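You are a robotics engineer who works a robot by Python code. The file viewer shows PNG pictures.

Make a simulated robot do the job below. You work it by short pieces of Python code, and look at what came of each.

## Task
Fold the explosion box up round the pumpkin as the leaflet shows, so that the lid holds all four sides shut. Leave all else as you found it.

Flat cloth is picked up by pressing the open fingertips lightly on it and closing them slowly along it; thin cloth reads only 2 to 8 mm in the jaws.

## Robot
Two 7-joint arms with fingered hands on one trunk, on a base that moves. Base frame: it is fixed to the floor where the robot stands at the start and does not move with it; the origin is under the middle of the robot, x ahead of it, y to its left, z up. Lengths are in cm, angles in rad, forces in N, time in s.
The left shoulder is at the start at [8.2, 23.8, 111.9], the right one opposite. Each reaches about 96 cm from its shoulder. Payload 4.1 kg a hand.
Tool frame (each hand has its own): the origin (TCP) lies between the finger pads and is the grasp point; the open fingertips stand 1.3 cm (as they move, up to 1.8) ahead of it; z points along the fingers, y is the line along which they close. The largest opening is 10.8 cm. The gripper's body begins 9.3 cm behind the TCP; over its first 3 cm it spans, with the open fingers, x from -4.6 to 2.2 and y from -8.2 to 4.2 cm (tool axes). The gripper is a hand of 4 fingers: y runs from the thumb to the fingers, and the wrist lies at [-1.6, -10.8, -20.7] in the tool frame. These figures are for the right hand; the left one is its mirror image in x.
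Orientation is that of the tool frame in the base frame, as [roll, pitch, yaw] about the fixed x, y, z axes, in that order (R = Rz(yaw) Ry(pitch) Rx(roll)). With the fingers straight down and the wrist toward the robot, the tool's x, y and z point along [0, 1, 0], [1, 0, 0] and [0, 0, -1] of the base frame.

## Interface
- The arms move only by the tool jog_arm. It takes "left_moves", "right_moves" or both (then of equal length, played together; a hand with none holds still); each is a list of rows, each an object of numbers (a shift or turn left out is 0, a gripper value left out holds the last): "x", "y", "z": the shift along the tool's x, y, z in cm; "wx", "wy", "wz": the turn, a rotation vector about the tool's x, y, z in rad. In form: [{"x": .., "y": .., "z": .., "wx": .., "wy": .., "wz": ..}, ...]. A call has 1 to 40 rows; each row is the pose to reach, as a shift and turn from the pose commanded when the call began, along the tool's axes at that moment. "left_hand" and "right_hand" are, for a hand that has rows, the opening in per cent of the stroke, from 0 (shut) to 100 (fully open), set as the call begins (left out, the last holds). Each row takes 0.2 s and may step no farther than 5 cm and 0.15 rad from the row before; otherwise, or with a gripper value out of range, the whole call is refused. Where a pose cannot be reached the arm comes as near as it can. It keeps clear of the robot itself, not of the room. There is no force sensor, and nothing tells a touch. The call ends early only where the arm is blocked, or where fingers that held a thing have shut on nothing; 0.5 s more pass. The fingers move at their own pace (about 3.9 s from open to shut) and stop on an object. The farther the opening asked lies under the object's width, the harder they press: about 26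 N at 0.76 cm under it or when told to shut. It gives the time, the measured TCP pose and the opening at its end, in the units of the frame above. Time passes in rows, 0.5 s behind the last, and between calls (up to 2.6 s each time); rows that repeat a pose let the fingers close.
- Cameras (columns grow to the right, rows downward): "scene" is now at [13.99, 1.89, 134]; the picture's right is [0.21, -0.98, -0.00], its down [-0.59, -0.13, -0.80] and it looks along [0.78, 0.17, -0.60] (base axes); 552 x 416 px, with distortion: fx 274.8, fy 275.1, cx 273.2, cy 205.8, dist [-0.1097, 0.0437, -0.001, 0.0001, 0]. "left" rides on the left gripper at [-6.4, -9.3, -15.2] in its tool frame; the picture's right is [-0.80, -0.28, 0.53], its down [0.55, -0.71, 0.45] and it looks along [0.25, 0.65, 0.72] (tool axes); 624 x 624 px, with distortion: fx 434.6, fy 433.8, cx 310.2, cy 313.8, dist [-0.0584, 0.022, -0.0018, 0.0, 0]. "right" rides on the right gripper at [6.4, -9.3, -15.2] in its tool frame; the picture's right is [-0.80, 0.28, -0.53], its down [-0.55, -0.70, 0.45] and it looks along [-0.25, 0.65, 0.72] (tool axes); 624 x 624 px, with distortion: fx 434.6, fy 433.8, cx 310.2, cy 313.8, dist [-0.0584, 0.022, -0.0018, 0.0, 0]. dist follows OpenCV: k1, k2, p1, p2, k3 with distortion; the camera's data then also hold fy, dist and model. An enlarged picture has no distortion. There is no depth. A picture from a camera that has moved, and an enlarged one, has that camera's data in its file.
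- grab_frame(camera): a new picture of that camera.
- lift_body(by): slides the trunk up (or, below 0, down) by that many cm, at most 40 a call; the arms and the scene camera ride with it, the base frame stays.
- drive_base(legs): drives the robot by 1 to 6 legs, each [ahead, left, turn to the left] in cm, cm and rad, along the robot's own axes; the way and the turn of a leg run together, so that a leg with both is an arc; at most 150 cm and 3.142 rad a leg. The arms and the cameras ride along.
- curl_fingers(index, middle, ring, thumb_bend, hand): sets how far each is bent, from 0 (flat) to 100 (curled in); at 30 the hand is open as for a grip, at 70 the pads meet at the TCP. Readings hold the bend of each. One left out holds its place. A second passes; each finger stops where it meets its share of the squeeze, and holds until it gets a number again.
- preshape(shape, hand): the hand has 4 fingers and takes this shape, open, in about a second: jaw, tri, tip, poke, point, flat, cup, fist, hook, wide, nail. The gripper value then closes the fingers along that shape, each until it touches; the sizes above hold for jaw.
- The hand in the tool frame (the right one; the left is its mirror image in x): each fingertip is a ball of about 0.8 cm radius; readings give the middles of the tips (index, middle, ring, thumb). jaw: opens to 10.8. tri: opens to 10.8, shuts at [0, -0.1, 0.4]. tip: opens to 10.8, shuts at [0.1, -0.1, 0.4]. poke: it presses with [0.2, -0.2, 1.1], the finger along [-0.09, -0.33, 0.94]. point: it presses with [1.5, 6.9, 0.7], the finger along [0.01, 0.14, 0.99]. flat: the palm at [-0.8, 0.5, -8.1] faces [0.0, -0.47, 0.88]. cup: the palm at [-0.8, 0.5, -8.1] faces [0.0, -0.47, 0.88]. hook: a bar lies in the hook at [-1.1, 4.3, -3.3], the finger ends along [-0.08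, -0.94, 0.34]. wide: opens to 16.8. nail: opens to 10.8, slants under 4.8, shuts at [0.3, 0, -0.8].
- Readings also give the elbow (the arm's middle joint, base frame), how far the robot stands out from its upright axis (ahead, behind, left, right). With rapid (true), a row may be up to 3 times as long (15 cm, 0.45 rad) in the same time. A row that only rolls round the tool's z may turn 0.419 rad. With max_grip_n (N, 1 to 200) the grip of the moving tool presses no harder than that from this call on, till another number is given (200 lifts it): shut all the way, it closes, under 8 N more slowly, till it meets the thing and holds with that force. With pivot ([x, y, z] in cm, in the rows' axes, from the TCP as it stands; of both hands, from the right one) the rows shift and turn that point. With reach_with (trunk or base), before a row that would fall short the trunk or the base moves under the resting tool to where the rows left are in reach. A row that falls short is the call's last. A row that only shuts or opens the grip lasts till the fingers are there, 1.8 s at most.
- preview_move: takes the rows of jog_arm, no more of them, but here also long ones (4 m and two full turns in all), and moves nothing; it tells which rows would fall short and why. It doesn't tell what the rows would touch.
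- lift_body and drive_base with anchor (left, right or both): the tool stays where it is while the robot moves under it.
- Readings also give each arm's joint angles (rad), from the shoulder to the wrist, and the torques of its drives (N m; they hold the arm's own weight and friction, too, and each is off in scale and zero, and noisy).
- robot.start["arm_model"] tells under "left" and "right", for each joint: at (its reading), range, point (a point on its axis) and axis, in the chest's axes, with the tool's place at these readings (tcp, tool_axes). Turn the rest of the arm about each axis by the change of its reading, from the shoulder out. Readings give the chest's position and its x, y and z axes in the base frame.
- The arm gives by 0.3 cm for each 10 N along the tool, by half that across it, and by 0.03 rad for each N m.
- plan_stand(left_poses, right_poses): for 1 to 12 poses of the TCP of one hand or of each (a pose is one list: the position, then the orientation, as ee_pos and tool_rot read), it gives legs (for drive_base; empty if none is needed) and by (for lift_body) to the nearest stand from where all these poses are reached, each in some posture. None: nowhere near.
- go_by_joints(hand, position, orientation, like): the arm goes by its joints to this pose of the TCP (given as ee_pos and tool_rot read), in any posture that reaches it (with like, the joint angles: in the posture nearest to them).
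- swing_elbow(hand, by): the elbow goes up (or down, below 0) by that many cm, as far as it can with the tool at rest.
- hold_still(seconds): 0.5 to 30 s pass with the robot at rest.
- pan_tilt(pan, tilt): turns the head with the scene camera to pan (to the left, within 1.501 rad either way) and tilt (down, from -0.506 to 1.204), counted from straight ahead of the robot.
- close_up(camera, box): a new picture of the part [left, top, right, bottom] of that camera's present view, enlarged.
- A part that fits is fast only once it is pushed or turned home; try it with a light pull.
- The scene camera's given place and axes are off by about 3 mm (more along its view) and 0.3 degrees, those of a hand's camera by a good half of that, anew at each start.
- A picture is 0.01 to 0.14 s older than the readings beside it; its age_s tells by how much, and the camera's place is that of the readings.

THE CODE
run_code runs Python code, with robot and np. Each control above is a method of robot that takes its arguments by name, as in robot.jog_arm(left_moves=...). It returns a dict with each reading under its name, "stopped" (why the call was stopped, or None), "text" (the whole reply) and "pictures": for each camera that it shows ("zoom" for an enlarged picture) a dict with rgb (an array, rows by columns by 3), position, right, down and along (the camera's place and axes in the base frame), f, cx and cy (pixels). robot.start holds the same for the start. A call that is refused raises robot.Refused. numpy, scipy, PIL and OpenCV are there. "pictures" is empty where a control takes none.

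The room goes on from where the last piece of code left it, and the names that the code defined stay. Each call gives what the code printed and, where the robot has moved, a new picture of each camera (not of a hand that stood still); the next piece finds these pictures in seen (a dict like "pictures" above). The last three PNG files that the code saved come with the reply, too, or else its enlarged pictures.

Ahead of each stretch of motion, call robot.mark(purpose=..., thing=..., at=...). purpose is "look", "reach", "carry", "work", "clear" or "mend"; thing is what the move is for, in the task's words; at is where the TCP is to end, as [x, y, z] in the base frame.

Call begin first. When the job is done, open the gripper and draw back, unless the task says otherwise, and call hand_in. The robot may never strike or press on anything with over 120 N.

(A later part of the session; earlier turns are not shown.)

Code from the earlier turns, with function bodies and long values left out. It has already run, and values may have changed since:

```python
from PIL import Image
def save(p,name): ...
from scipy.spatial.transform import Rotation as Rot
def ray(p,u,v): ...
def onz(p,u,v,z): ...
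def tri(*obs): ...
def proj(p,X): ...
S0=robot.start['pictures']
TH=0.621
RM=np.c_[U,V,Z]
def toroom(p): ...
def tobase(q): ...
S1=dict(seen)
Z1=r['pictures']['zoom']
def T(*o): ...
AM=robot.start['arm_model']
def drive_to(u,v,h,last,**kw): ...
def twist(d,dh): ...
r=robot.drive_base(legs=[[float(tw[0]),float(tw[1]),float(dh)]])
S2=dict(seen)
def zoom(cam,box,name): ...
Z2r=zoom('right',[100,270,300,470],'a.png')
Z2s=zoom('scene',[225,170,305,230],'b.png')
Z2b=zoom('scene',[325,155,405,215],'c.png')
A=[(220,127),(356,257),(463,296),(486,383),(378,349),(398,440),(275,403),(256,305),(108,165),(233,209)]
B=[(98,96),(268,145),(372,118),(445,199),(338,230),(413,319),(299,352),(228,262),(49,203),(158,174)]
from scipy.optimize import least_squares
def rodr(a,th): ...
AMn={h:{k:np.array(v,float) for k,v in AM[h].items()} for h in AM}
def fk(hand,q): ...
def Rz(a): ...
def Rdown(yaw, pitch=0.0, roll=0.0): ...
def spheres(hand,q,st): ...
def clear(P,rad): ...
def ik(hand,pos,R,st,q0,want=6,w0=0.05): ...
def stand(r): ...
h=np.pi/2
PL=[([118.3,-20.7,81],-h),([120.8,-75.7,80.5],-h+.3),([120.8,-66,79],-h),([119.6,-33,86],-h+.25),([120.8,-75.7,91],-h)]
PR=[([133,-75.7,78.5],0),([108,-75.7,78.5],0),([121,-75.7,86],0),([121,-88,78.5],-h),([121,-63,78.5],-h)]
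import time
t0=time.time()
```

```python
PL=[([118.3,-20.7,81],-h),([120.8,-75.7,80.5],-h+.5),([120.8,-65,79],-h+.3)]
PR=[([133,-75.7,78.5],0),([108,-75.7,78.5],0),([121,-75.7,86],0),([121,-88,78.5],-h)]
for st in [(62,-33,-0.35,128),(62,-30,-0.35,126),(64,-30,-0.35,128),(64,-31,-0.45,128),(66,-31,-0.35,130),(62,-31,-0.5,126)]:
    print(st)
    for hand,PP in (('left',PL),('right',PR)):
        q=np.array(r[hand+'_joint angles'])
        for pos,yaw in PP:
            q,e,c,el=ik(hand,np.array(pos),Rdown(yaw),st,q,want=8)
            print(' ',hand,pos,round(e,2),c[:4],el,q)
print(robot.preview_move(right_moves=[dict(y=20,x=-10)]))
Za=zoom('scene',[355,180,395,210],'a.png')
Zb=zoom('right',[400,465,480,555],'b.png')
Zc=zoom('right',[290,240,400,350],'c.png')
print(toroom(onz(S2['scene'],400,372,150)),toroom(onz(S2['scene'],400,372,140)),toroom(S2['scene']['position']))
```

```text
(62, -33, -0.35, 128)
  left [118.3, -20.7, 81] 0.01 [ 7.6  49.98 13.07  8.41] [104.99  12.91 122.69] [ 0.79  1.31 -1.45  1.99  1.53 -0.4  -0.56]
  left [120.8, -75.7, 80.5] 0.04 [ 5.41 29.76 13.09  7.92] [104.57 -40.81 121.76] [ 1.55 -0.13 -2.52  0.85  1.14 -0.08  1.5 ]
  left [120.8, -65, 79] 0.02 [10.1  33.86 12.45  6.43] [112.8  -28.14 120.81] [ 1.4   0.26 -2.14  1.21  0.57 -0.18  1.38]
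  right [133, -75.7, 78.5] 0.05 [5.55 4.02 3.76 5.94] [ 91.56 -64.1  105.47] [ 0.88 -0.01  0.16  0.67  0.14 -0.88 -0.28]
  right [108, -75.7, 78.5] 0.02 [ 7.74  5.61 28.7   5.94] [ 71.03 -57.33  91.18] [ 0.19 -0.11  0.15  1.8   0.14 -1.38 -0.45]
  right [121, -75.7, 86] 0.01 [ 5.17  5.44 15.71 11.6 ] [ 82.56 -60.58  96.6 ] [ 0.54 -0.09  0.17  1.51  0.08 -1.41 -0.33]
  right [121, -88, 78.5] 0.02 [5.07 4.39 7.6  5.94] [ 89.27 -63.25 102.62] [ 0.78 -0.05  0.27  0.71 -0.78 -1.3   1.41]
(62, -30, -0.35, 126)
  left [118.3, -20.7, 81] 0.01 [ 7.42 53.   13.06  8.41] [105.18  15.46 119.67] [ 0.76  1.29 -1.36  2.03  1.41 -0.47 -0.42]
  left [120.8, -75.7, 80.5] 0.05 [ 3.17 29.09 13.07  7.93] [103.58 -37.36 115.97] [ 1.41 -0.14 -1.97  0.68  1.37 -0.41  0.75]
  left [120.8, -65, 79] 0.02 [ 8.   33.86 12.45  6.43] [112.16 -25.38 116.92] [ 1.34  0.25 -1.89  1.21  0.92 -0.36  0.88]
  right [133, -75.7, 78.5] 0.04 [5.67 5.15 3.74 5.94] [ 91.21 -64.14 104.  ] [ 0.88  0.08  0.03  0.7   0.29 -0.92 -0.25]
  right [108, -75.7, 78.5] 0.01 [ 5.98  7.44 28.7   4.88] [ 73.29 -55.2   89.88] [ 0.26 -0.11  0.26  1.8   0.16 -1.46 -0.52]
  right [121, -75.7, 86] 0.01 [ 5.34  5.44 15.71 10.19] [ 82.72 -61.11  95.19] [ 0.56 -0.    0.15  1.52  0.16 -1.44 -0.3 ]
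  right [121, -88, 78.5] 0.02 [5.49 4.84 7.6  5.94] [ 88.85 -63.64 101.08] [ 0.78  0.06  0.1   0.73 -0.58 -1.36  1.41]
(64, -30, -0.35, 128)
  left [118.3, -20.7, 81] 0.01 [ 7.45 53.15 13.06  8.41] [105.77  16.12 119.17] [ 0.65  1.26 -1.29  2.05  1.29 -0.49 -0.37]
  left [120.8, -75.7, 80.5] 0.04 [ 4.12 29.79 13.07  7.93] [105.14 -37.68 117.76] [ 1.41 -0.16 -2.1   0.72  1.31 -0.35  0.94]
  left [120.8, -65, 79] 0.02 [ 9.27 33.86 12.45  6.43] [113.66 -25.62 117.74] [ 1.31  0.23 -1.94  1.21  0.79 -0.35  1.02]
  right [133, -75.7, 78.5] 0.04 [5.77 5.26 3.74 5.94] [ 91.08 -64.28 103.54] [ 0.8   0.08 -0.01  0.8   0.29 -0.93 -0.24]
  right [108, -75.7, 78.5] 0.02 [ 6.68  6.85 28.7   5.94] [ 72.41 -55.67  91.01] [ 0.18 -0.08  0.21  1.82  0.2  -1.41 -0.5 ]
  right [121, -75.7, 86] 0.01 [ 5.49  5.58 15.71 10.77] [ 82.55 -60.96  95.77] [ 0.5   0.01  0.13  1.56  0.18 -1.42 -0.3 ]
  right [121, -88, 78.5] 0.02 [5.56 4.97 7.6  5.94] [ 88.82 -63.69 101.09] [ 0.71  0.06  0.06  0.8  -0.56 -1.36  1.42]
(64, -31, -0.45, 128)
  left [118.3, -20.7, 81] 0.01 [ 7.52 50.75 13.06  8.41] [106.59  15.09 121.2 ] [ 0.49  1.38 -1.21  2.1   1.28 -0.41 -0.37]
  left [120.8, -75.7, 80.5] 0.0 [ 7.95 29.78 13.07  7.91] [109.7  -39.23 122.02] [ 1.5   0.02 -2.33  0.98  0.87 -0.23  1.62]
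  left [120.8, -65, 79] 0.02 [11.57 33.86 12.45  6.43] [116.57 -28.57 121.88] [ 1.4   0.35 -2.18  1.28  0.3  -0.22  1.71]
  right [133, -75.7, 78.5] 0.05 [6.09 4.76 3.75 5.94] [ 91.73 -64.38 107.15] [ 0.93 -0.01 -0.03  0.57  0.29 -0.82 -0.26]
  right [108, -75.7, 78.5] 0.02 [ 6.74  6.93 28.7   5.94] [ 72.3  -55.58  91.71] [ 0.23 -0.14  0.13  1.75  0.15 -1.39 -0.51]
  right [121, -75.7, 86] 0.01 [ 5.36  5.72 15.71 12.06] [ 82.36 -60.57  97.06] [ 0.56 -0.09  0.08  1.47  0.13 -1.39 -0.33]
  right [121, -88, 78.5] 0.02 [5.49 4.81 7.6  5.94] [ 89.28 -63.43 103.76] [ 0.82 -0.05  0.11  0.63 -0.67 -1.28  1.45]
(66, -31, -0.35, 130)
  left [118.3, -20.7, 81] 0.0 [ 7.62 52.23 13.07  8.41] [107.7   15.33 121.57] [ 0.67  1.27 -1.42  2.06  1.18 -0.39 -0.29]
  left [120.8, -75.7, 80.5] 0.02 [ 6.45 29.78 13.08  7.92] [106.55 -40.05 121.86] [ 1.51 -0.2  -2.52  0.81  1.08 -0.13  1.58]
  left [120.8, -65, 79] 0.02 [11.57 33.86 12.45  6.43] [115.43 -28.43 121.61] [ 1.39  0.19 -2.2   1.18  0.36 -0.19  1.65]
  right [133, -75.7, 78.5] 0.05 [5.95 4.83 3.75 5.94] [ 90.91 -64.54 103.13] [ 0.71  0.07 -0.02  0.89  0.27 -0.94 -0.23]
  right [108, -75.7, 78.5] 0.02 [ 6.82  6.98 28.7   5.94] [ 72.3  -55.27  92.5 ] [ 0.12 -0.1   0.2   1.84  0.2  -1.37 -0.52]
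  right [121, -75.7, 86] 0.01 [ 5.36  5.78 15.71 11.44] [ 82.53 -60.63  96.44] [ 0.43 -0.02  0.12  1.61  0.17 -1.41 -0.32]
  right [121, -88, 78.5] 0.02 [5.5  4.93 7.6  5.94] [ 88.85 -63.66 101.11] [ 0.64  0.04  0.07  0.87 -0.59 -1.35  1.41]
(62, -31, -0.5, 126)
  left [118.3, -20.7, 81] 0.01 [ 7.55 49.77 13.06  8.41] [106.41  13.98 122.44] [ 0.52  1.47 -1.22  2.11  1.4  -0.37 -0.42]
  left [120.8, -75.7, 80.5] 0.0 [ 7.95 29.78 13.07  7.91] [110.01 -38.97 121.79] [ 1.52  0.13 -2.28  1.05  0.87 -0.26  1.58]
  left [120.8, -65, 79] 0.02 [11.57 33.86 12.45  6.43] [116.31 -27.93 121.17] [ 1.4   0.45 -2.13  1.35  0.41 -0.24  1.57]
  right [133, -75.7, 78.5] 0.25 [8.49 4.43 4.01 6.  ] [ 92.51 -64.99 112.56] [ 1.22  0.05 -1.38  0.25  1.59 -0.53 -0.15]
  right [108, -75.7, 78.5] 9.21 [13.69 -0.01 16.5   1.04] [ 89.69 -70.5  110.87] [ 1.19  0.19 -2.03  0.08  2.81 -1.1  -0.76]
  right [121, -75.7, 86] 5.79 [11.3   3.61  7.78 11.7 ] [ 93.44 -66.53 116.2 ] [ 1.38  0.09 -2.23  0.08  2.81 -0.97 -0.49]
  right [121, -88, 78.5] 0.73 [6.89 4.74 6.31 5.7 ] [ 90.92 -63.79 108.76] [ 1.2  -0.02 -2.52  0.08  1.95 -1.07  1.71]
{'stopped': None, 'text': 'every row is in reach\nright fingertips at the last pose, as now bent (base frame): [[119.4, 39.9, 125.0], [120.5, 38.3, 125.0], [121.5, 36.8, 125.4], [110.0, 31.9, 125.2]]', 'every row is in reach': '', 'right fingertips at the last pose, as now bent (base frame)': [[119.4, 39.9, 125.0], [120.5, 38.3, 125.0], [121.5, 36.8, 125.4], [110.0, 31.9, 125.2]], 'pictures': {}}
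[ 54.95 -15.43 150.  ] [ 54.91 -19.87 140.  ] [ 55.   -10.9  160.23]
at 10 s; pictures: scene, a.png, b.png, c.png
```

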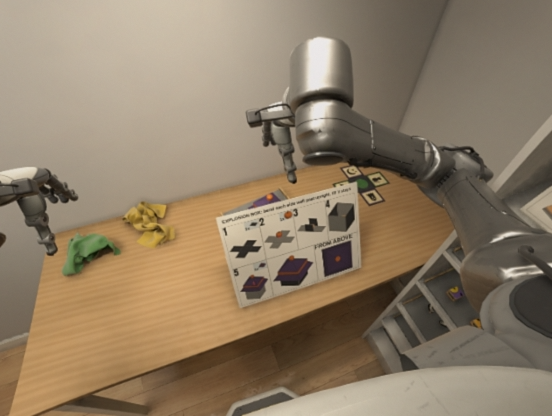

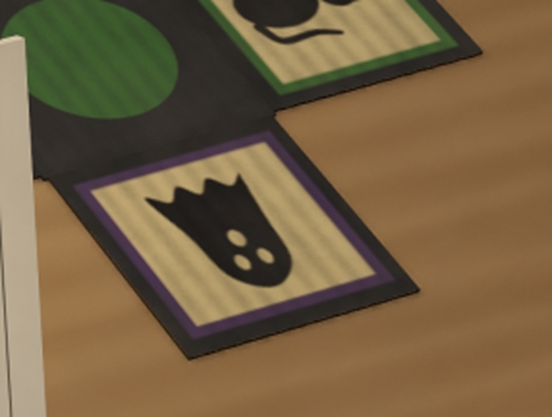

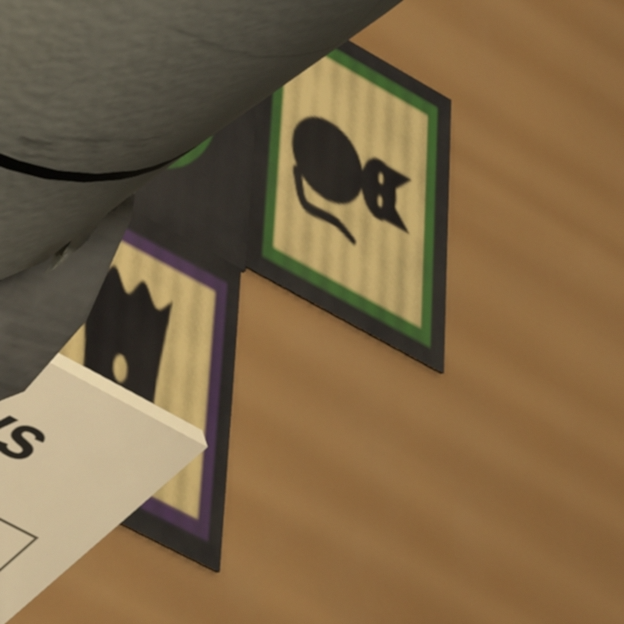

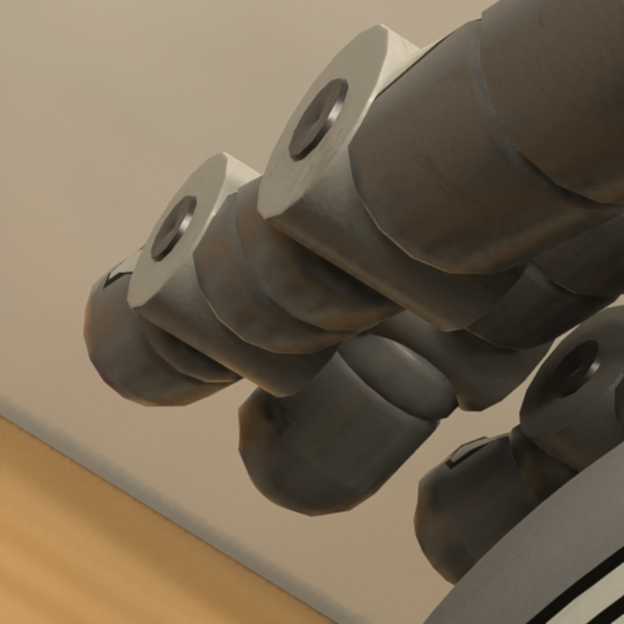

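```python
STF=(63.5,-31,-0.42,128.)
qR,e,c,el=ik('right',np.array([110,-74,101.5]),Rdown(0),STF,np.array([.6,-.05,.1,1.7,.1,-1.7,-.35]),want=8,w0=0.3)
print(qR,e,c,el)
st0=stand(r)
q0=np.array(r['right_joint angles']);qL=np.array(r['left_joint angles'])
for t in np.linspace(0,1,6):
    P,rad,tc,Rt,el=spheres('right',q0+(qR-q0)*t,st0);print(tc,el,clear(P,rad).min(axis=1))
for t in np.linspace(0,1,6):
    st=np.array(st0)+(np.array([*STF[:3],st0[3]])-st0)*t
    P,rad,tc,Rt,el=spheres('right',qR,st);P2,rad2,tc2,_,_=spheres('left',qL,st);print(tc,clear(P,rad).min(axis=1),tc2,clear(P2,rad2).min(axis=1))
P2,rad2,tc2,_,el=spheres('left',qL,STF);print(tc2,el,clear(P2,rad2).min(axis=1))
```

```text
[ 0.7  -0.35  0.44  2.01 -0.17 -1.96 -0.64] 0.11225594707448171 [ 2.32  7.5  26.7  16.05 24.51] [ 87.6  -51.77 101.05]
[ 94.59 -26.66 125.79] [ 77.38 -55.21 126.96] [25.06 10.29 42.25 41.96 43.29]
[ 99.01 -24.62 130.69] [ 79.17 -48.69 122.02] [20.44 16.87 39.1  37.02 49.81]
[102.51 -25.94 132.78] [ 79.47 -41.48 117.85] [17.82 24.08 36.41 32.85 57.02]
[104.78 -29.01 130.35] [ 78.36 -33.88 114.73] [17.27 31.34 34.24 29.73 64.16]
[104.83 -31.43 123.18] [ 75.98 -26.15 112.87] [18.47 29.94 33.25 27.87 62.1 ]
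[101.56 -31.12 112.82] [ 72.54 -18.61 112.46] [13.27 30.19 34.45 27.46 61.8 ]
[101.56 -31.12 112.82] [13.27 30.19 34.45 27.46 61.8 ] [ 94.83  15.32 123.32] [ 36.56  78.75  41.84  34.79 111.4 ]
[103.87 -40.05 112.82] [13.26 23.41 32.32 27.46 53.95] [100.62   6.77 123.32] [ 30.31  71.72  35.91  34.79 103.58]
[105.86 -48.82 112.82] [13.45 17.5  30.49 27.46 46.29] [106.1   -1.89 123.32] [26.21 65.13 30.27 34.79 95.69]
[107.55 -57.42 112.82] [12.39 13.01 28.96 27.46 38.83] [111.29 -10.64 123.32] [24.16 59.12 24.92 34.79 87.73]
[108.94 -65.82 112.82] [10.3  10.81 27.7  27.46 31.59] [116.16 -19.44 123.32] [18.95 53.85 19.87 34.79 79.73]
[110.06 -74.   112.82] [ 8.08  7.5  26.7  27.46 24.51] [120.71 -28.29 123.32] [14.52 49.5  15.13 34.79 71.71]
[120.71 -28.29 111.91] [109.8    1.86 108.38] [ 6.   49.5  15.13 23.38 71.71]
at 10 s; pictures: none, as the robot has not moved
```

```python
for pos in ([114,-76,99.5],[118,-76,99.5],[112,-78,99.5]):
    q,e,c,el=ik('right',np.array(pos),Rdown(0),STF,np.array([.6,.05,0,1.7,.1,-1.7,-.35]),want=8,w0=0.1)
    print(q,e,c,el)
```

```text
[ 0.61 -0.1   0.19  1.89  0.11 -1.85 -0.34] 0.005239847191438507 [ 5.91  6.22 22.71 13.13 22.37] [ 84.16 -60.34  98.13]
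[ 0.67 -0.07  0.16  1.76  0.12 -1.77 -0.29] 0.005607725286792743 [ 5.94  5.64 18.71 14.56 22.37] [ 85.71 -61.47  99.56]
[ 0.61 -0.1   0.27  1.92  0.11 -1.89 -0.41] 0.005355958183382775 [ 5.93  6.18 24.71 13.13 20.37] [ 84.15 -60.38  98.13]
at 10 s; pictures: none, as the robot has not moved
```

```python
qR,e,c,el=ik('right',np.array([114,-76,100.5]),Rdown(0),STF,np.array([.6,.05,0,1.7,.1,-1.7,-.35]),want=8,w0=0.1)
def pose_args(pos,R): return dict(position=[float(x) for x in tobase(pos)],orientation=[float(x) for x in Rot.from_matrix(RM@R).as_euler('xyz')])
def cur(r,hand): return toroom(r[hand+'_ee_pos']),RM.T@Rot.from_euler('xyz',r[hand+'_tool_rot']).as_matrix()
def rep(r,hands=('left','right')):
    print('stopped',r['stopped'],'t',r['t'],'stand',np.array(stand(r)))
    for hd in hands:
        p,R=cur(r,hd);P,rad,_,_,_=spheres(hd,r[hd+'_joint angles'],stand(r))
        print(hd,p,'y',R[:,1],'z',R[:,2],'w',r[hd+'_width'],r[hd+'_shape'],r[hd+'_bend'],'\n  elbow',toroom(r[hd+'_elbow']),'q',np.array(r[hd+'_joint angles']),'clear',clear(P,rad).min(axis=1))
        print('  tips',r[hd+'_fingertips'],'\n  tips room',(p+np.array(r[hd+'_fingertips'])@R.T).round(2).tolist(),'\n  tq',r[hd+'_joint torques'])
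P,rad,tc,Rt,el=spheres('right',qR,st0);print(tc,qR)
robot.mark(purpose='reach',thing='explosion box',at=list(tobase([114,-76,112])))
r=robot.go_by_joints(hand='right',like=[float(x) for x in qR],**pose_args(tc,Rt));rep(r,['right'])
```

```text
[105.95 -31.55 111.91] [ 0.63 -0.09  0.19  1.9   0.11 -1.88 -0.33]
stopped None t 12.6 stand [ 42.22  -8.1   -0.05 139.43]
right [105.9  -31.5  111.86] y [0.93 0.36 0.  ] z [ 0.  0. -1.] w 10.8 jaw [30.0, 30.0, 30.0, 30.0] 
  elbow [ 70.22 -50.12 113.92] q [ 0.58  0.55 -0.35  2.    0.65 -1.58  0.34] clear [13.06 15.24 30.29 29.02 48.24]
  tips [[0.94, 6.13, 0.44], [-0.95, 6.21, 0.47], [-2.87, 6.18, 0.08], [-0.69, -6.13, 0.17]] 
  tips room [[111.26, -28.38, 111.44], [112.03, -30.11, 111.41], [112.7, -31.91, 111.79], [100.44, -34.37, 111.67]] 
  tq [19.77, 6.17, 4.41, 7.01, -0.93, 1.12, 0.24]
at 13 s; pictures: scene, right
```

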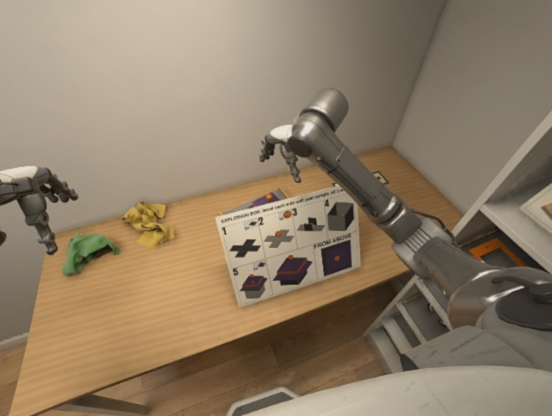

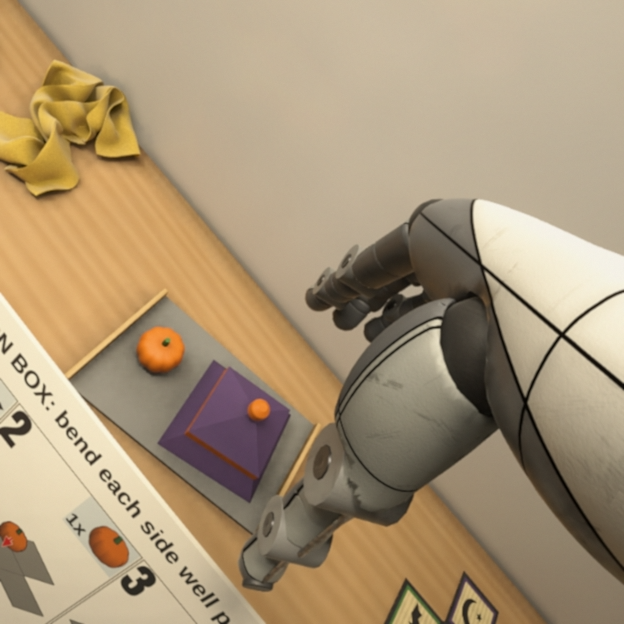

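```python
S3=dict(seen)
Z3r=zoom('right',[110,305,310,505],'a.png')
def nullcurve(hand,q,st,j,vals):
    _,_,t0,R0,_=spheres(hand,q,st);out=[];q=np.array(q)
    for v in vals:
        def f(x):
            _,_,t,Rt,_=spheres(hand,x,st);return np.r_[t-t0,Rot.from_matrix(Rt@R0.T).as_rotvec()*20,(x[j]-v)*10]
        q=least_squares(f,q).x;out.append(q)
    return out
for q in nullcurve('right',r['right_joint angles'],stand(r),1,np.arange(.55,-.3,-.1)):
    P,rad,_,_,el=spheres('right',q,[*STF[:3],139.4]);print(q,el,clear(P,rad).min(axis=1)[:2])
```

```text
[ 0.58  0.55 -0.35  2.    0.65 -1.59  0.34] [ 74.94 -80.66 113.95] [ 24.16 -11.55]
[ 0.56  0.45 -0.27  1.99  0.58 -1.66  0.25] [ 76.14 -77.78 112.1 ] [23.27 -9.19]
[ 0.55  0.35 -0.19  1.97  0.51 -1.72  0.15] [ 77.49 -74.76 110.7 ] [21.44 -7.01]
[ 0.56  0.25 -0.11  1.96  0.44 -1.77  0.06] [ 78.97 -71.64 109.75] [19.27 -5.3 ]
[ 0.57  0.15 -0.03  1.94  0.35 -1.82 -0.05] [ 80.57 -68.45 109.26] [16.83 -1.92]
[ 0.59  0.05  0.06  1.93  0.26 -1.85 -0.16] [ 82.27 -65.22 109.25] [14.32  1.7 ]
[ 0.62 -0.05  0.15  1.91  0.16 -1.87 -0.28] [ 84.06 -61.98 109.74] [11.67  4.84]
[ 0.66 -0.15  0.26  1.89  0.05 -1.89 -0.4 ] [ 85.95 -58.76 110.78] [9.42 7.52]
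[ 0.72 -0.25  0.39  1.87 -0.07 -1.88 -0.54] [ 87.93 -55.56 112.45] [7.86 7.5 ]
at 13 s; pictures: a.png
```

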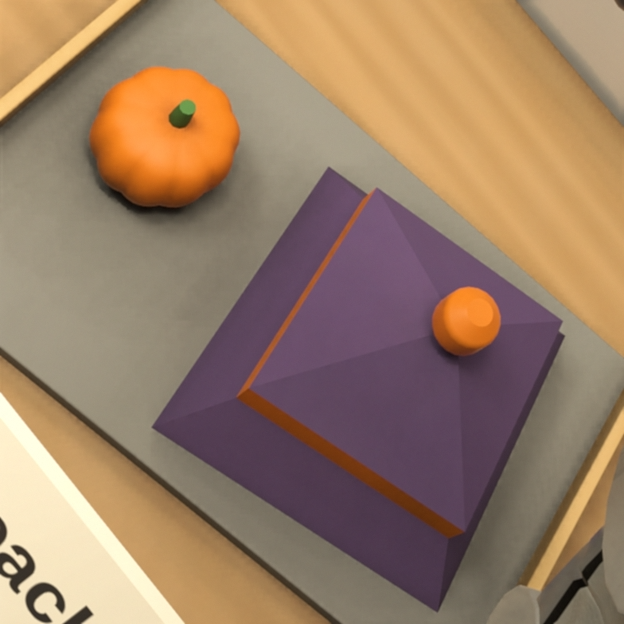

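```python
print('stem top',T((Z2r,190,187),(Z3r,187,107)))
print('pump',T((Z2r,175,209),(Z3r,165,137)))
print('knob',T((Z2r,451,267),(Z3r,466,321),(Z2s,308,191)))
for a,b in [((292,185),(329,167)),((256,398),(152,427)),((489,458),(438,611)),((342,193),(376,188)),((505,237),(562,322)),((316,362),(247,387)),((493,401),(465,531)),((308,369),(238,396)),((487,409),(455,537))]: print(T((Z2r,*a),(Z3r,*b)))
robot.mark(purpose='reach',thing='explosion box',at=list(tobase([114,-76,112])))
r=robot.preshape(shape='nail',hand='right');rep(r,['right'])
r=robot.jog_arm(right_moves=[dict(x=0)],right_hand=30);rep(r,['right'])
Zn=zoom('right',[220,300,420,500],'a.png')
Zn2=zoom('scene',[250,120,320,190],'b.png')
```

```text
stem top (array([118.55, -20.68,  82.52]), [0.05, 0.05])
pump (array([118.51, -20.69,  79.88]), [0.11, 0.11])
knob (array([119.5 , -33.04,  86.28]), [0.18, 0.07, 0.13])
(array([124.38, -25.2 ,  77.61]), [0.06, 0.06])
(array([112.01, -28.65,  78.9 ]), [0.44, 0.44])
(array([115.9 , -41.11,  77.43]), [0.1, 0.1])
(array([123.21, -27.27,  81.28]), [0.05, 0.05])
(array([126.75, -36.55,  80.05]), [0.08, 0.08])
(array([114.1 , -29.87,  81.57]), [0.13, 0.13])
(array([117.38, -39.23,  80.37]), [0.11, 0.11])
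(array([114.25, -29.93,  80.13]), [0.14, 0.14])
(array([117.09, -39.2 ,  79.94]), [0.06, 0.06])
stopped None t 13.5 stand [ 42.22  -8.1   -0.05 139.43]
right [105.9  -31.51 111.85] y [0.93 0.36 0.  ] z [ 0.  0. -1.] w 10.38 nail [32.0, 90.0, 94.0, 31.0] 
  elbow [ 70.22 -50.12 113.92] q [ 0.58  0.55 -0.35  2.    0.65 -1.58  0.34] clear [13.06 15.24 30.29 29.02 48.24]
  tips [[0.17, 5.72, 0.48], [-1.0, -0.38, -4.66], [-2.72, -0.66, -5.69], [-0.69, -6.13, 0.17]] 
  tips room [[111.16, -29.27, 111.38], [105.9, -32.58, 116.51], [106.27, -34.29, 117.54], [100.44, -34.39, 111.67]] 
  tq [20.41, 6.03, 3.4, 6.35, -0.93, 1.17, 0.18]
stopped None t 15.6 stand [ 42.22  -8.1   -0.05 139.43]
right [105.9  -31.5  111.84] y [0.93 0.37 0.  ] z [ 0.  0. -1.] w 3.61 nail [66.0, 93.0, 95.0, 30.0] 
  elbow [ 70.22 -50.12 113.92] q [ 0.58  0.55 -0.35  2.    0.65 -1.58  0.34] clear [13.06 15.24 30.29 29.02 48.24]
  tips [[0.15, 2.32, -0.79], [-1.0, -0.37, -5.09], [-2.78, -0.81, -5.97], [-0.1, -2.79, -0.92]] 
  tips room [[108.01, -30.51, 112.63], [105.92, -32.57, 116.93], [106.16, -34.39, 117.81], [103.34, -32.62, 112.76]] 
  tq [20.27, 5.62, 4.44, 6.59, -0.91, 1.12, 0.19]
at 16 s; pictures: scene, right, a.png, b.png
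```

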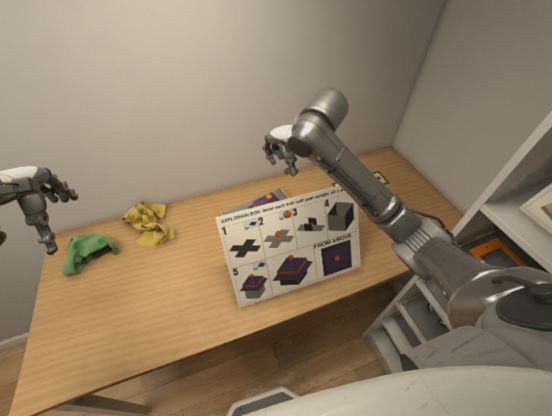

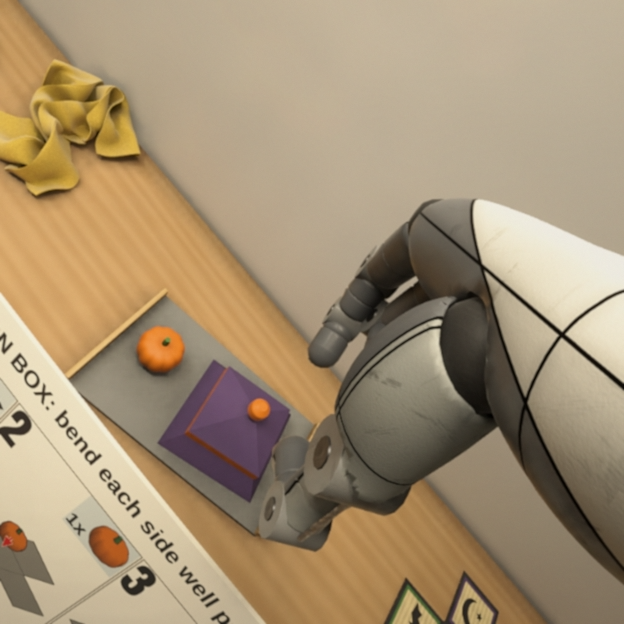

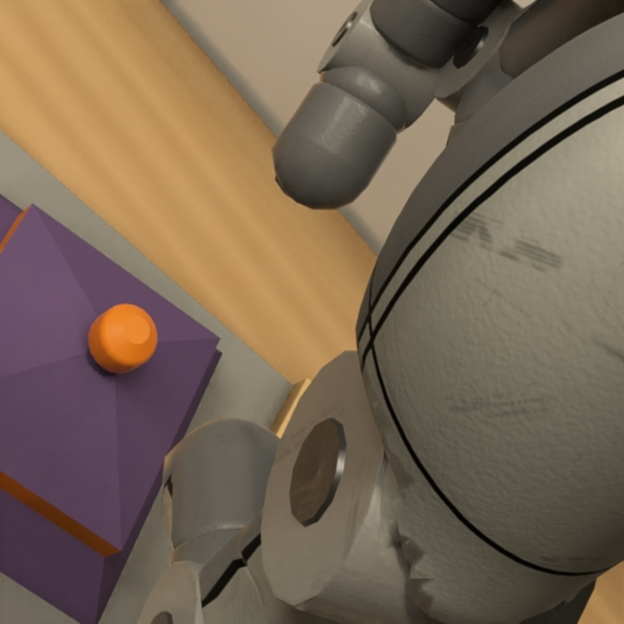

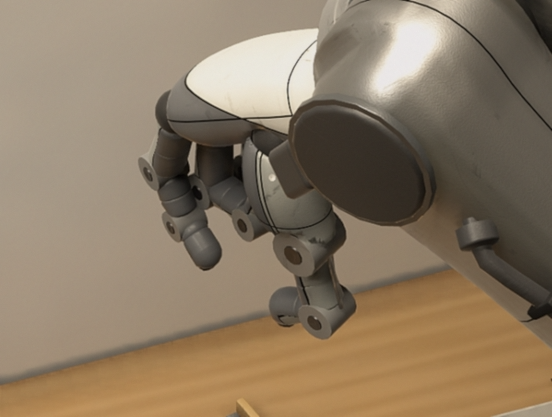

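```python
Zn3=zoom('scene',[265,140,301,167],'a.png')
Zn4=zoom('right',[295,320,355,380],'b.png')
Zn5=zoom('right',[245,425,375,555],'c.png')
```

```text
at 16 s; pictures: a.png, b.png, c.png
```

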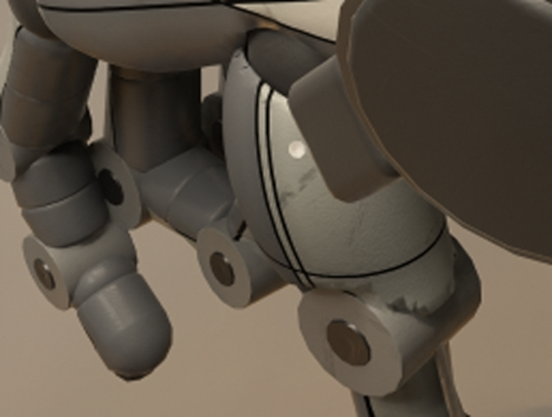

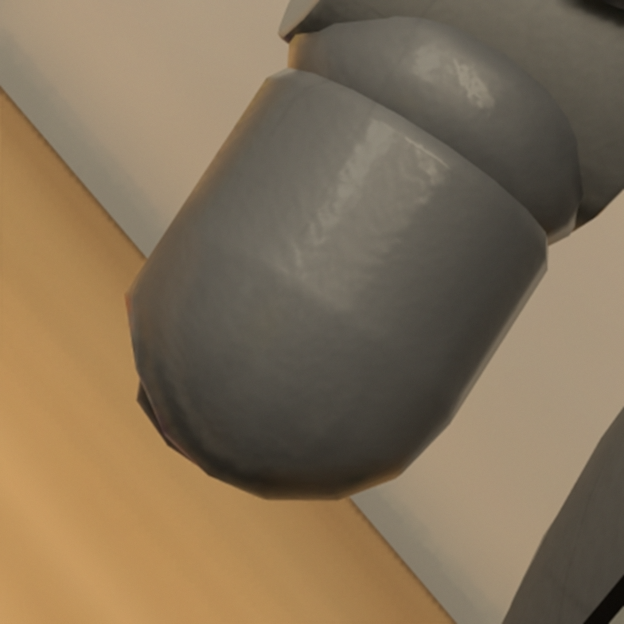

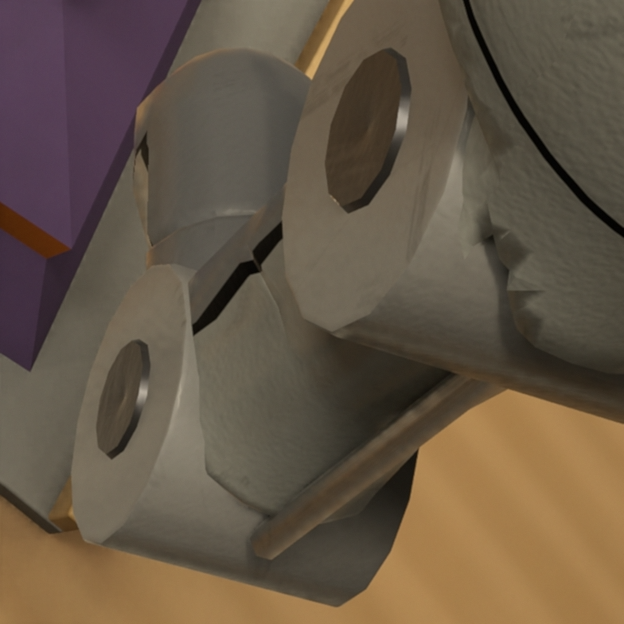

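```python
pR,RR=cur(r,'right')
def TT(*o):
    x,e=T(*o);return (x-pR)@RR,e
print('idx DIP',TT((Zn,345,27),(Zn3,44,274)))
print('idx tip',TT((Zn4,305,325),(Zn3,135,338)))
print('th IP',TT((Zn5,123,398),(Zn2,315,324)))
print('th MCP',TT((Zn5,368,130),(Zn3,348,343)))
print('th tip',TT((Zn5,225,140),(Zn2,286,304)))
print('nail',TT((Zn4,137,398),(Zn3,126,380)))
print('nail',TT((Zn4,165,443),(Zn3,141,379)))
print(proj(Zn4,tobase(pR+RR@np.array([0.15,2.32,-.79]))),proj(Zn5,tobase(pR+RR@np.array([-.1,-2.79,-.92]))),proj(Zn3,tobase(pR+RR@np.array([0.15,2.32,-.79]))))
```

```text
idx DIP (array([ 0.69,  4.11, -1.49]), [0.05, 0.05])
idx tip (array([-0.11,  2.55, -0.53]), [0.07, 0.07])
th IP (array([ 0.38, -5.02, -1.63]), [0.01, 0.01])
th MCP (array([ 0.99, -4.1 , -5.15]), [0.02, 0.02])
th tip (array([-0.03, -2.77, -1.02]), [0.05, 0.05])
nail (array([0.22, 2.36, 0.23]), [0.01, 0.01])
nail (array([0.04, 2.16, 0.16]), [0.03, 0.03])
[[270.91 326.72]] [[227.12 155.41]] [[129.89 336.  ]]
at 16 s; pictures: none, as the robot has not moved
```

```python
s=seen['scene'];st=stand(r)
for uv in [(232,414),(250,415),(275,406),(300,398),(350,382)]:
    print(Rz(-st[2])@(toroom(onz(s,*uv,76))-[st[0],st[1],0]))
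print([toroom(onz(s,*uv,77.8)) for uv in [(15,407),(250,322),(410,263)]])
ST1=(64.5,-19,-0.22,139.4)
for t in np.linspace(0,1,5):
    stt=np.array(st)+(np.array(ST1)-st)*t
    P,rad,tc,Rt,el=spheres('right',r['right_joint angles'],stt);P2,rad2,tc2,_,_=spheres('left',r['left_joint angles'],stt);print(tc,el,clear(P,rad).min(axis=1),tc2,clear(P2,rad2).min(axis=1))
```

```text
[18.84  6.51 76.  ]
[17.32  2.2  76.  ]
[17.32 -4.42 76.  ]
[ 17.06 -11.17  76.  ]
[ 16.36 -25.28  76.  ]
[array([80.89, 48.63, 77.8 ]), array([ 81.63, -13.71,  77.8 ]), array([ 81.19, -71.14,  77.8 ])]
[105.71 -31.6  112.41] [ 70.93 -50.26 114.02] [13.06 15.24 30.29 29.02 48.24] [ 94.71  15.21 123.42] [ 36.58  78.64  41.97  34.89 111.29]
[110.21 -37.04 112.4 ] [ 74.66 -54.18 114.01] [14.31 11.32 25.9  29.01 44.32] [101.23  10.2  123.42] [ 32.4   74.93  35.36  34.88 106.71]
[114.6  -42.43 112.39] [ 78.34 -58.02 114.  ] [13.56  7.5  21.61 29.   40.48] [107.66   5.16 123.41] [ 29.68  71.8   28.86  34.88 102.1 ]
[118.87 -47.76 112.39] [ 81.97 -61.78 114.  ] [11.51  4.61 17.44 29.   36.72] [113.98   0.08 123.4 ] [28.75 69.27 22.44 34.87 97.46]
[123.03 -53.03 112.38] [ 85.57 -65.46 113.99] [11.18  3.71 13.38 28.99 33.04] [120.2   -5.03 123.39] [27.58 66.01 16.13 34.86 92.8 ]
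at 16 s; pictures: none, as the robot has not moved
```

```python
d,dh=drive_to(63.2,-18.5,-0.22,r);tw=twist(d,dh);print(tw,dh)
robot.mark(purpose='reach',thing='pumpkin',at=list(tobase([118.5,-20.7,81])))
t_=r['t']
r=robot.drive_base(legs=[[float(tw[0]),float(tw[1]),float(dh)]]);rep(r);print(r['text'][:200])
r=robot.pan_tilt(pan=-0.35,tilt=0.98)
```

```text
[22.74 -7.47] -0.17499999999999993
stopped None t 17.5 stand [ 64.49 -18.88  -0.22 139.42]
left [120.    -4.85 122.8 ] y [ 0.98 -0.22 -0.  ] z [-0.  0. -1.] w 10.79 jaw [30.0, 30.0, 30.0, 30.0] 
  elbow [103.04  22.76 119.67] q [ 0.58  0.81 -0.28  2.53  0.78 -2.03  1.02] clear [27.73 66.12 16.38 34.94 92.93]
  tips [[-0.84, 6.1, 0.39], [1.02, 6.15, 0.36], [2.74, 6.23, 0.11], [0.75, -6.09, 0.16]] 
  tips room [[125.77, -7.01, 122.38], [126.23, -5.21, 122.41], [126.68, -3.55, 122.66], [114.23, -2.78, 122.67]] 
  tq [13.85, 9.32, 9.52, 4.15, -1.4, 0.04, -0.04]
right [122.9  -52.88 111.67] y [ 0.98  0.2  -0.  ] z [-0.    0.01 -1.  ] w 3.28 nail [66.0, 93.0, 95.0, 30.0] 
  elbow [ 84.29 -65.05 113.79] q [ 0.57  0.55 -0.35  2.    0.65 -1.59  0.34] clear [11.23  3.66 13.61 28.97 33.13]
  tips [[0.15, 2.32, -0.79], [-0.96, -0.45, -4.97], [-2.78, -0.81, -5.97], [0.07, -2.52, -0.92]] 
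  tips room [[125.14, -52.27, 112.46], [122.66, -53.94, 116.63], [122.68, -55.8, 117.62], [120.42, -53.32, 112.59]] 
  tq [19.97, 6.59, 4.19, 7.36, -0.76, 1.11, 0.32]
t: 17.5
left_ee_pos: [100.42, 65.88, 122.8]
left_tool_rot: [-3.137, -0.001, 1.97]
left_width: 10.79
left_shape: jaw
left_bend: [30.0, 30.0, 30.0, 30.0]
left_fingertips: [[-0.84, 6.1, 0.39], [1.02, 6.1
at 19 s; pictures: scene, right, left
```

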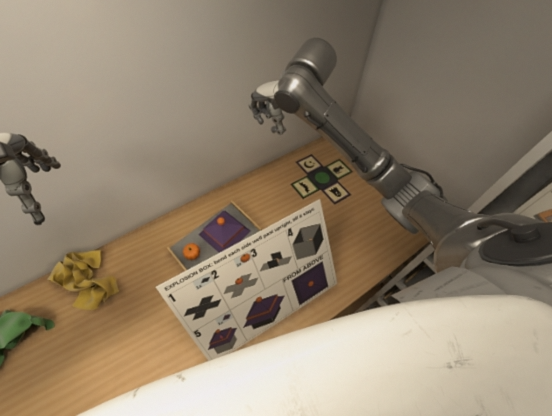

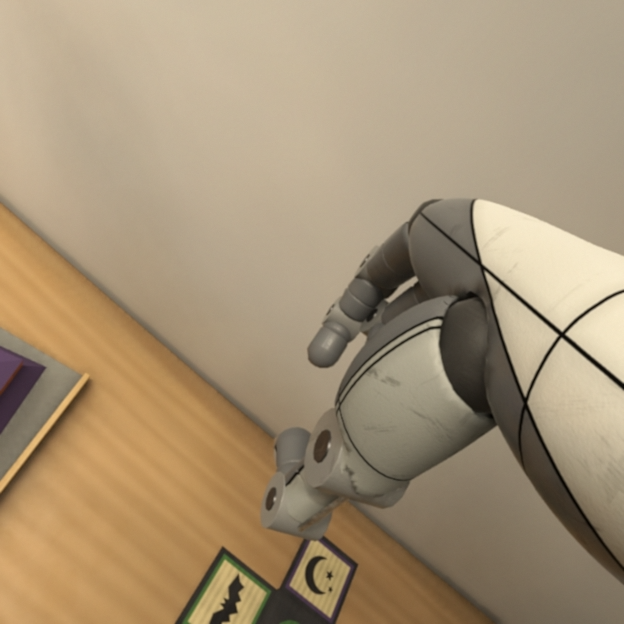

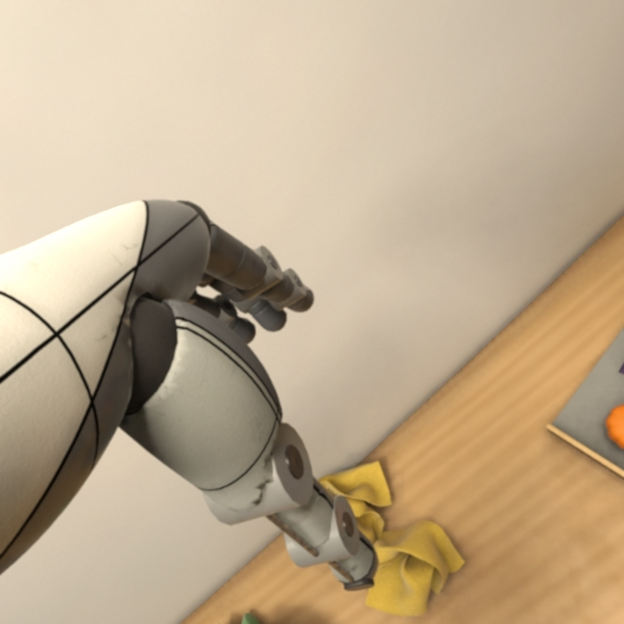

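```python
S4=dict(seen)
Z4t=zoom('scene',[165,195,265,270],'a.png')
Z4b=zoom('scene',[282,148,362,208],'b.png')
Z4r=zoom('right',[170,430,364,624],'c.png')
```

```text
at 19 s; pictures: a.png, b.png, c.png
```

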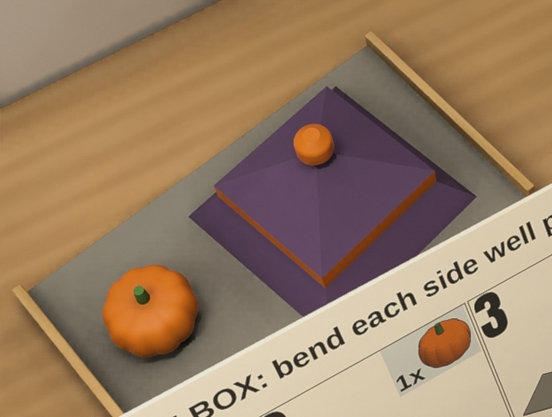

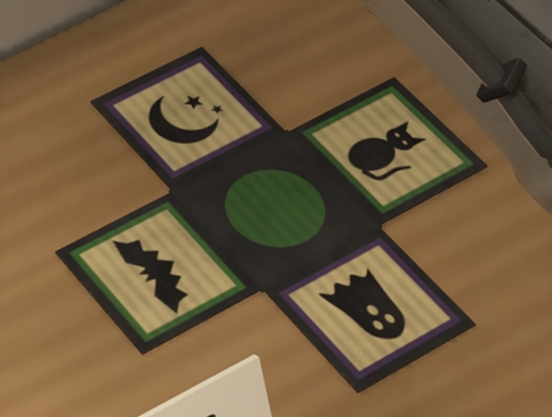

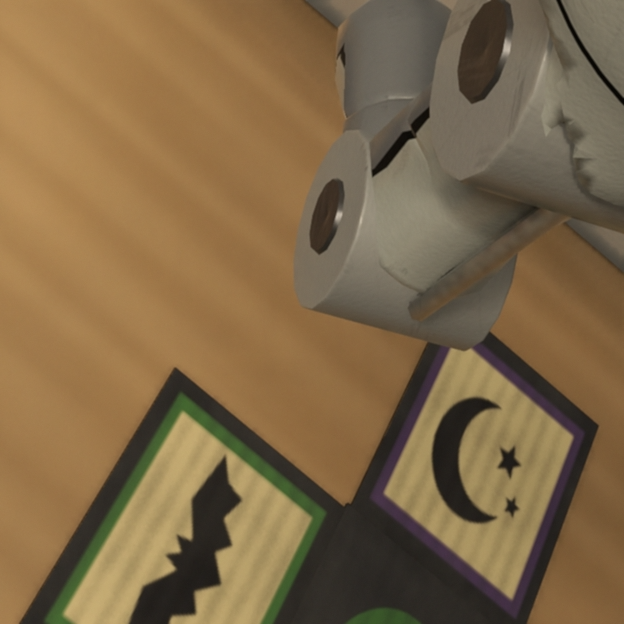

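```python
print('stem top',T((Z2r,190,187),(Z3r,187,107),(Z4t,140,290)))
print('pump',T((Z2r,175,209),(Z3r,165,137),(Z4t,151,312)))
print('knob',T((Z2r,451,267),(Z3r,466,321),(Z4t,314,145)))
print('skirt',T((Z2r,292,185),(Z3r,329,167),(Z4t,189,216)),T((Z2r,489,458),(Z3r,438,611),(Z4t,477,196)),T((Z3r,565,336),(Z4t,335,87),(S4['right'],46,367)))
print('box',T((Z4b,55,252),(Z4r,175,367),(Z1,108,165),(Z2b,49,203)),T((Z4b,202,47),(Z4r,599,427),(Z1,335,172)))
print('leaf',T((Z4b,258,356),(Z2b,214,190),(Zb,206,446)),T((S4['scene'],155,286),(S2['right'],36,320),(S2['scene'],217,213)))
for uv in [(90,102),(202,47),(395,78),(488,166),(476,324),(358,392),(143,354),(55,252),(275,208)]: print(toroom(onz(Z4b,*uv,77.7)))
from scipy.spatial.transform import Slerp
CMD={}
def setcmd(r,hand): CMD[hand]=cur(r,hand)
def interp(p0,R0,wps,step=4.,rstep=0.13):
    out=[]
    for w in wps:
        p1,R1=np.array(w[0],float),w[1];stp=w[2] if len(w)>2 else step
        rv=Rot.from_matrix(R0.T@R1).as_rotvec()
        n=max(1,int(np.ceil(max(np.linalg.norm(p1-p0)/stp,np.linalg.norm(rv)/rstep)-1e-6)))
        for i in range(1,n+1): out.append((p0+(p1-p0)*i/n,R0@Rot.from_rotvec(rv*i/n).as_matrix()))
        p0,R0=p1,R1
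    return out
def rows(hand,poses):
    p0,R0=CMD[hand];o=[]
    for p,R in poses:
        d=R0.T@(p-p0);w=Rot.from_matrix(R0.T@R).as_rotvec()
        o.append(dict(x=float(d[0]),y=float(d[1]),z=float(d[2]),wx=float(w[0]),wy=float(w[1]),wz=float(w[2])))
    return o
def predict(hand,poses,st=None,q=None,every=3):
    st=st or stand(r);q=np.array(r[hand+'_joint angles'] if q is None else q,float);Rc=Rz(st[2]);c=np.array([st[0],st[1],st[3]])
    for i,(p,R) in enumerate(poses):
        for k in range(30):
            t,Rt,P,A=fk(hand,q)
            e=np.r_[(Rc.T@(p-c)-t)/100,Rot.from_matrix(Rc.T@R@Rt.T).as_rotvec()*.3]
            if np.linalg.norm(e)<1e-4:break
            J=np.r_[np.cross(A,t-P).T/100,A.T*.3]
            q=q+.5*J.T@np.linalg.solve(J@J.T+1e-4*np.eye(6),e)
            q=np.clip(q,AMn[hand]['range'][:,0],AMn[hand]['range'][:,1])
        if i%every==every-1 or i==len(poses)-1:
            P,rad,t,Rt,el=spheres(hand,q,st);print(i,p,'err',round(np.linalg.norm(t-p),2),'el',el,'q',q,'cl',clear(P,rad).min(axis=1)[:4])
    return q
def move(left=None,right=None,**kw):
    global r
    ps={h_:interp(*CMD[h_],w) for h_,w in (('left',left),('right',right)) if w is not None}
    n=max(len(v) for v in ps.values())
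    for h_ in ps: ps[h_]+= [ps[h_][-1]]*(n-len(ps[h_]))
    assert n<=40,n
    r=robot.jog_arm(**{h_+'_moves':rows(h_,v) for h_,v in ps.items()},**kw)
    for h_,v in ps.items():
        CMD[h_]=v[-1]
        print(h_,'cmd',v[-1][0],'err',cur(r,h_)[0]-v[-1][0],Rot.from_matrix(cur(r,h_)[1]@v[-1][1].T).as_rotvec().round(3).tolist())
    if r['stopped']: print('STOPPED',r['stopped'])
    rep(r,list(ps));return r
setcmd(r,'left');setcmd(r,'right')
ps=interp(*CMD['left'],[([118.5,-20.7,92],Rdown(-1.45))])
predict('left',ps)
print(robot.preview_move(left_moves=rows('left',ps))['text'])
```

```text
stem top (array([118.11, -20.91,  83.32]), [0.25, 0.08, 0.31])
pump (array([118.19, -20.86,  80.45]), [0.24, 0.09, 0.26])
knob (array([120.59, -33.35,  84.48]), [0.09, 0.12, 0.14])
skirt (array([124.15, -25.33,  78.  ]), [0.18, 0.11, 0.26]) (array([116.24, -41.35,  76.82]), [0.09, 0.16, 0.16]) (array([127.17, -37.27,  78.89]), [0.07, 0.08, 0.1])
box (array([124.93, -63.45,  78.23]), [0.02, 0.03, 0.02, 0.02]) (array([132.92, -79.72,  78.3 ]), [0.06, 0.03, 0.03])
leaf (array([100.9 , -53.97, 104.25]), [0.05, 0.07, 0.12]) (array([100.24, -12.68, 107.79]), [0.18, 0.17, 0.01])
[133.32 -71.82  77.7 ]
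[133.32 -80.07  77.7 ]
[125.09 -88.19  77.7 ]
[116.94 -88.18  77.7 ]
[108.86 -80.03  77.7 ]
[108.89 -71.8   77.7 ]
[117.   -63.71  77.7 ]
[125.23 -63.7   77.7 ]
[121.11 -75.95  77.7 ]
2 [119.42  -9.4  113.75] err 0.0 el [ 98.47  23.27 115.44] q [ 0.43  0.77 -0.44  2.42  0.68 -1.65  0.67] cl [21.32 66.53 15.9  30.44]
5 [119.03 -14.24 104.43] err 0.0 el [ 96.58  22.3  113.12] q [ 0.38  0.72 -0.59  2.25  0.71 -1.35  0.29] cl [13.12 65.97 15.19 28.12]
8 [118.63 -19.09  95.11] err 0.0 el [ 97.75  19.49 112.18] q [ 0.42  0.66 -0.75  1.99  0.87 -1.12 -0.13] cl [ 7.37 65.29 14.44 22.52]
9 [118.5 -20.7  92. ] err 0.0 el [ 98.66  17.97 112.03] q [ 0.46  0.63 -0.81  1.89  0.95 -1.07 -0.29] cl [ 7.06 64.56 13.83 19.41]
every row is in reach
left fingertips at the last pose, as now bent (base frame): [[111.9, 47.0, 91.5], [113.4, 48.2, 91.5], [114.7, 49.4, 91.9], [104.8, 57.0, 91.7]]
at 19 s; pictures: scene
```

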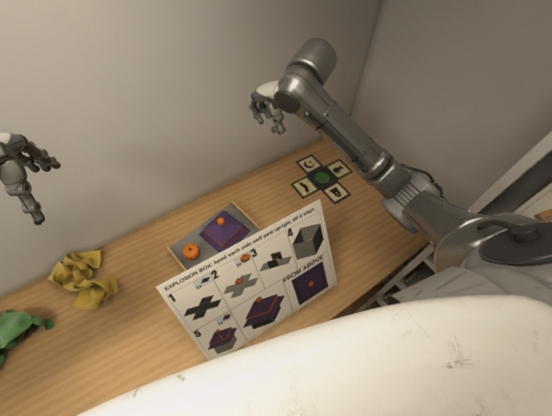

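```python
def crop(p,u,v,hw=20,sc=8):
    im=Image.fromarray(p['rgb']).crop((u-hw,v-hw,u+hw,v+hw)).resize((2*hw*sc,2*hw*sc),Image.BICUBIC);a=np.array(im)
    c=hw*sc+sc//2;a[c,c-6:c+7]=[255,0,0];a[c-6:c+7,c]=[255,0,0];return a
obs=[(S0['scene'],179,121),(S2['right'],36,320),(S2['scene'],217,213),(S4['scene'],155,286)]
save(np.hstack([crop(*o) for o in obs]),'a.png')
print(T(*obs))
for o in obs: print(toroom(onz(*o,104.3)))
print(T((S1['scene'],210,267),(S1['left'],342,398),(S2['scene'],241,307),(S0['left'],272,252)))
```

```text
(array([102.02, -12.31, 104.45]), [0.58, 0.64, 0.94, 0.17])
[100.8  -12.47 104.3 ]
[101.74 -11.74 104.3 ]
[103.24 -12.79 104.3 ]
[101.98 -12.15 104.3 ]
(array([ 81.52, -13.86,  85.12]), [2.45, 2.11, 3.05, 6.78])
at 19 s; pictures: a.png
```

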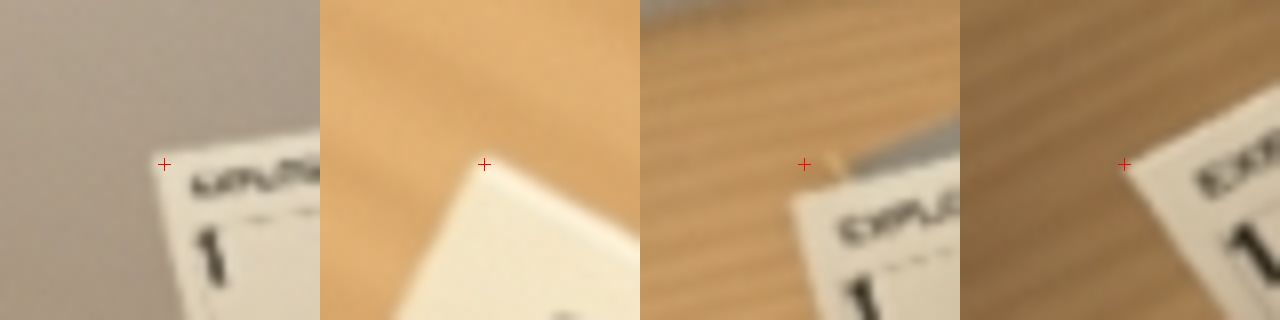

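```python
robot.mark(purpose='reach',thing='pumpkin',at=list(tobase([118.2,-20.85,80.5])))
r=robot.preshape(shape='tri',hand='left')
move(left=[([118.5,-20.7,90],Rdown(-1.45))],left_hand=72)
Z5=zoom('left',[150,330,400,580],'a.png')
```

```text
left cmd [118.5 -20.7  90. ] err [-0.18  0.17  0.05] [0.001, -0.001, 0.001]
stopped None t 22.0 stand [ 63.82 -18.71  -0.22 139.42]
left [118.32 -20.53  90.05] y [ 0.12 -0.99 -0.  ] z [ 0.  0. -1.] w 7.66 tri [41.0, 41.0, 95.0, 42.0] 
  elbow [ 99.44  19.05 113.37] q [ 0.49  0.68 -0.9   1.88  0.94 -0.96 -0.25] clear [ 6.38 64.42 14.31 17.94 83.23]
  tips [[-0.91, 4.63, 0.33], [0.94, 4.55, 0.37], [2.65, -0.62, -6.02], [0.49, -4.63, 0.26]] 
  tips room [[117.98, -25.23, 89.72], [119.8, -24.93, 89.68], [120.87, -19.59, 96.07], [118.24, -15.87, 89.79]] 
  tq [15.73, 6.16, 10.77, 7.93, -1.08, 0.5, -0.02]
at 22 s; pictures: scene, left, a.png
```

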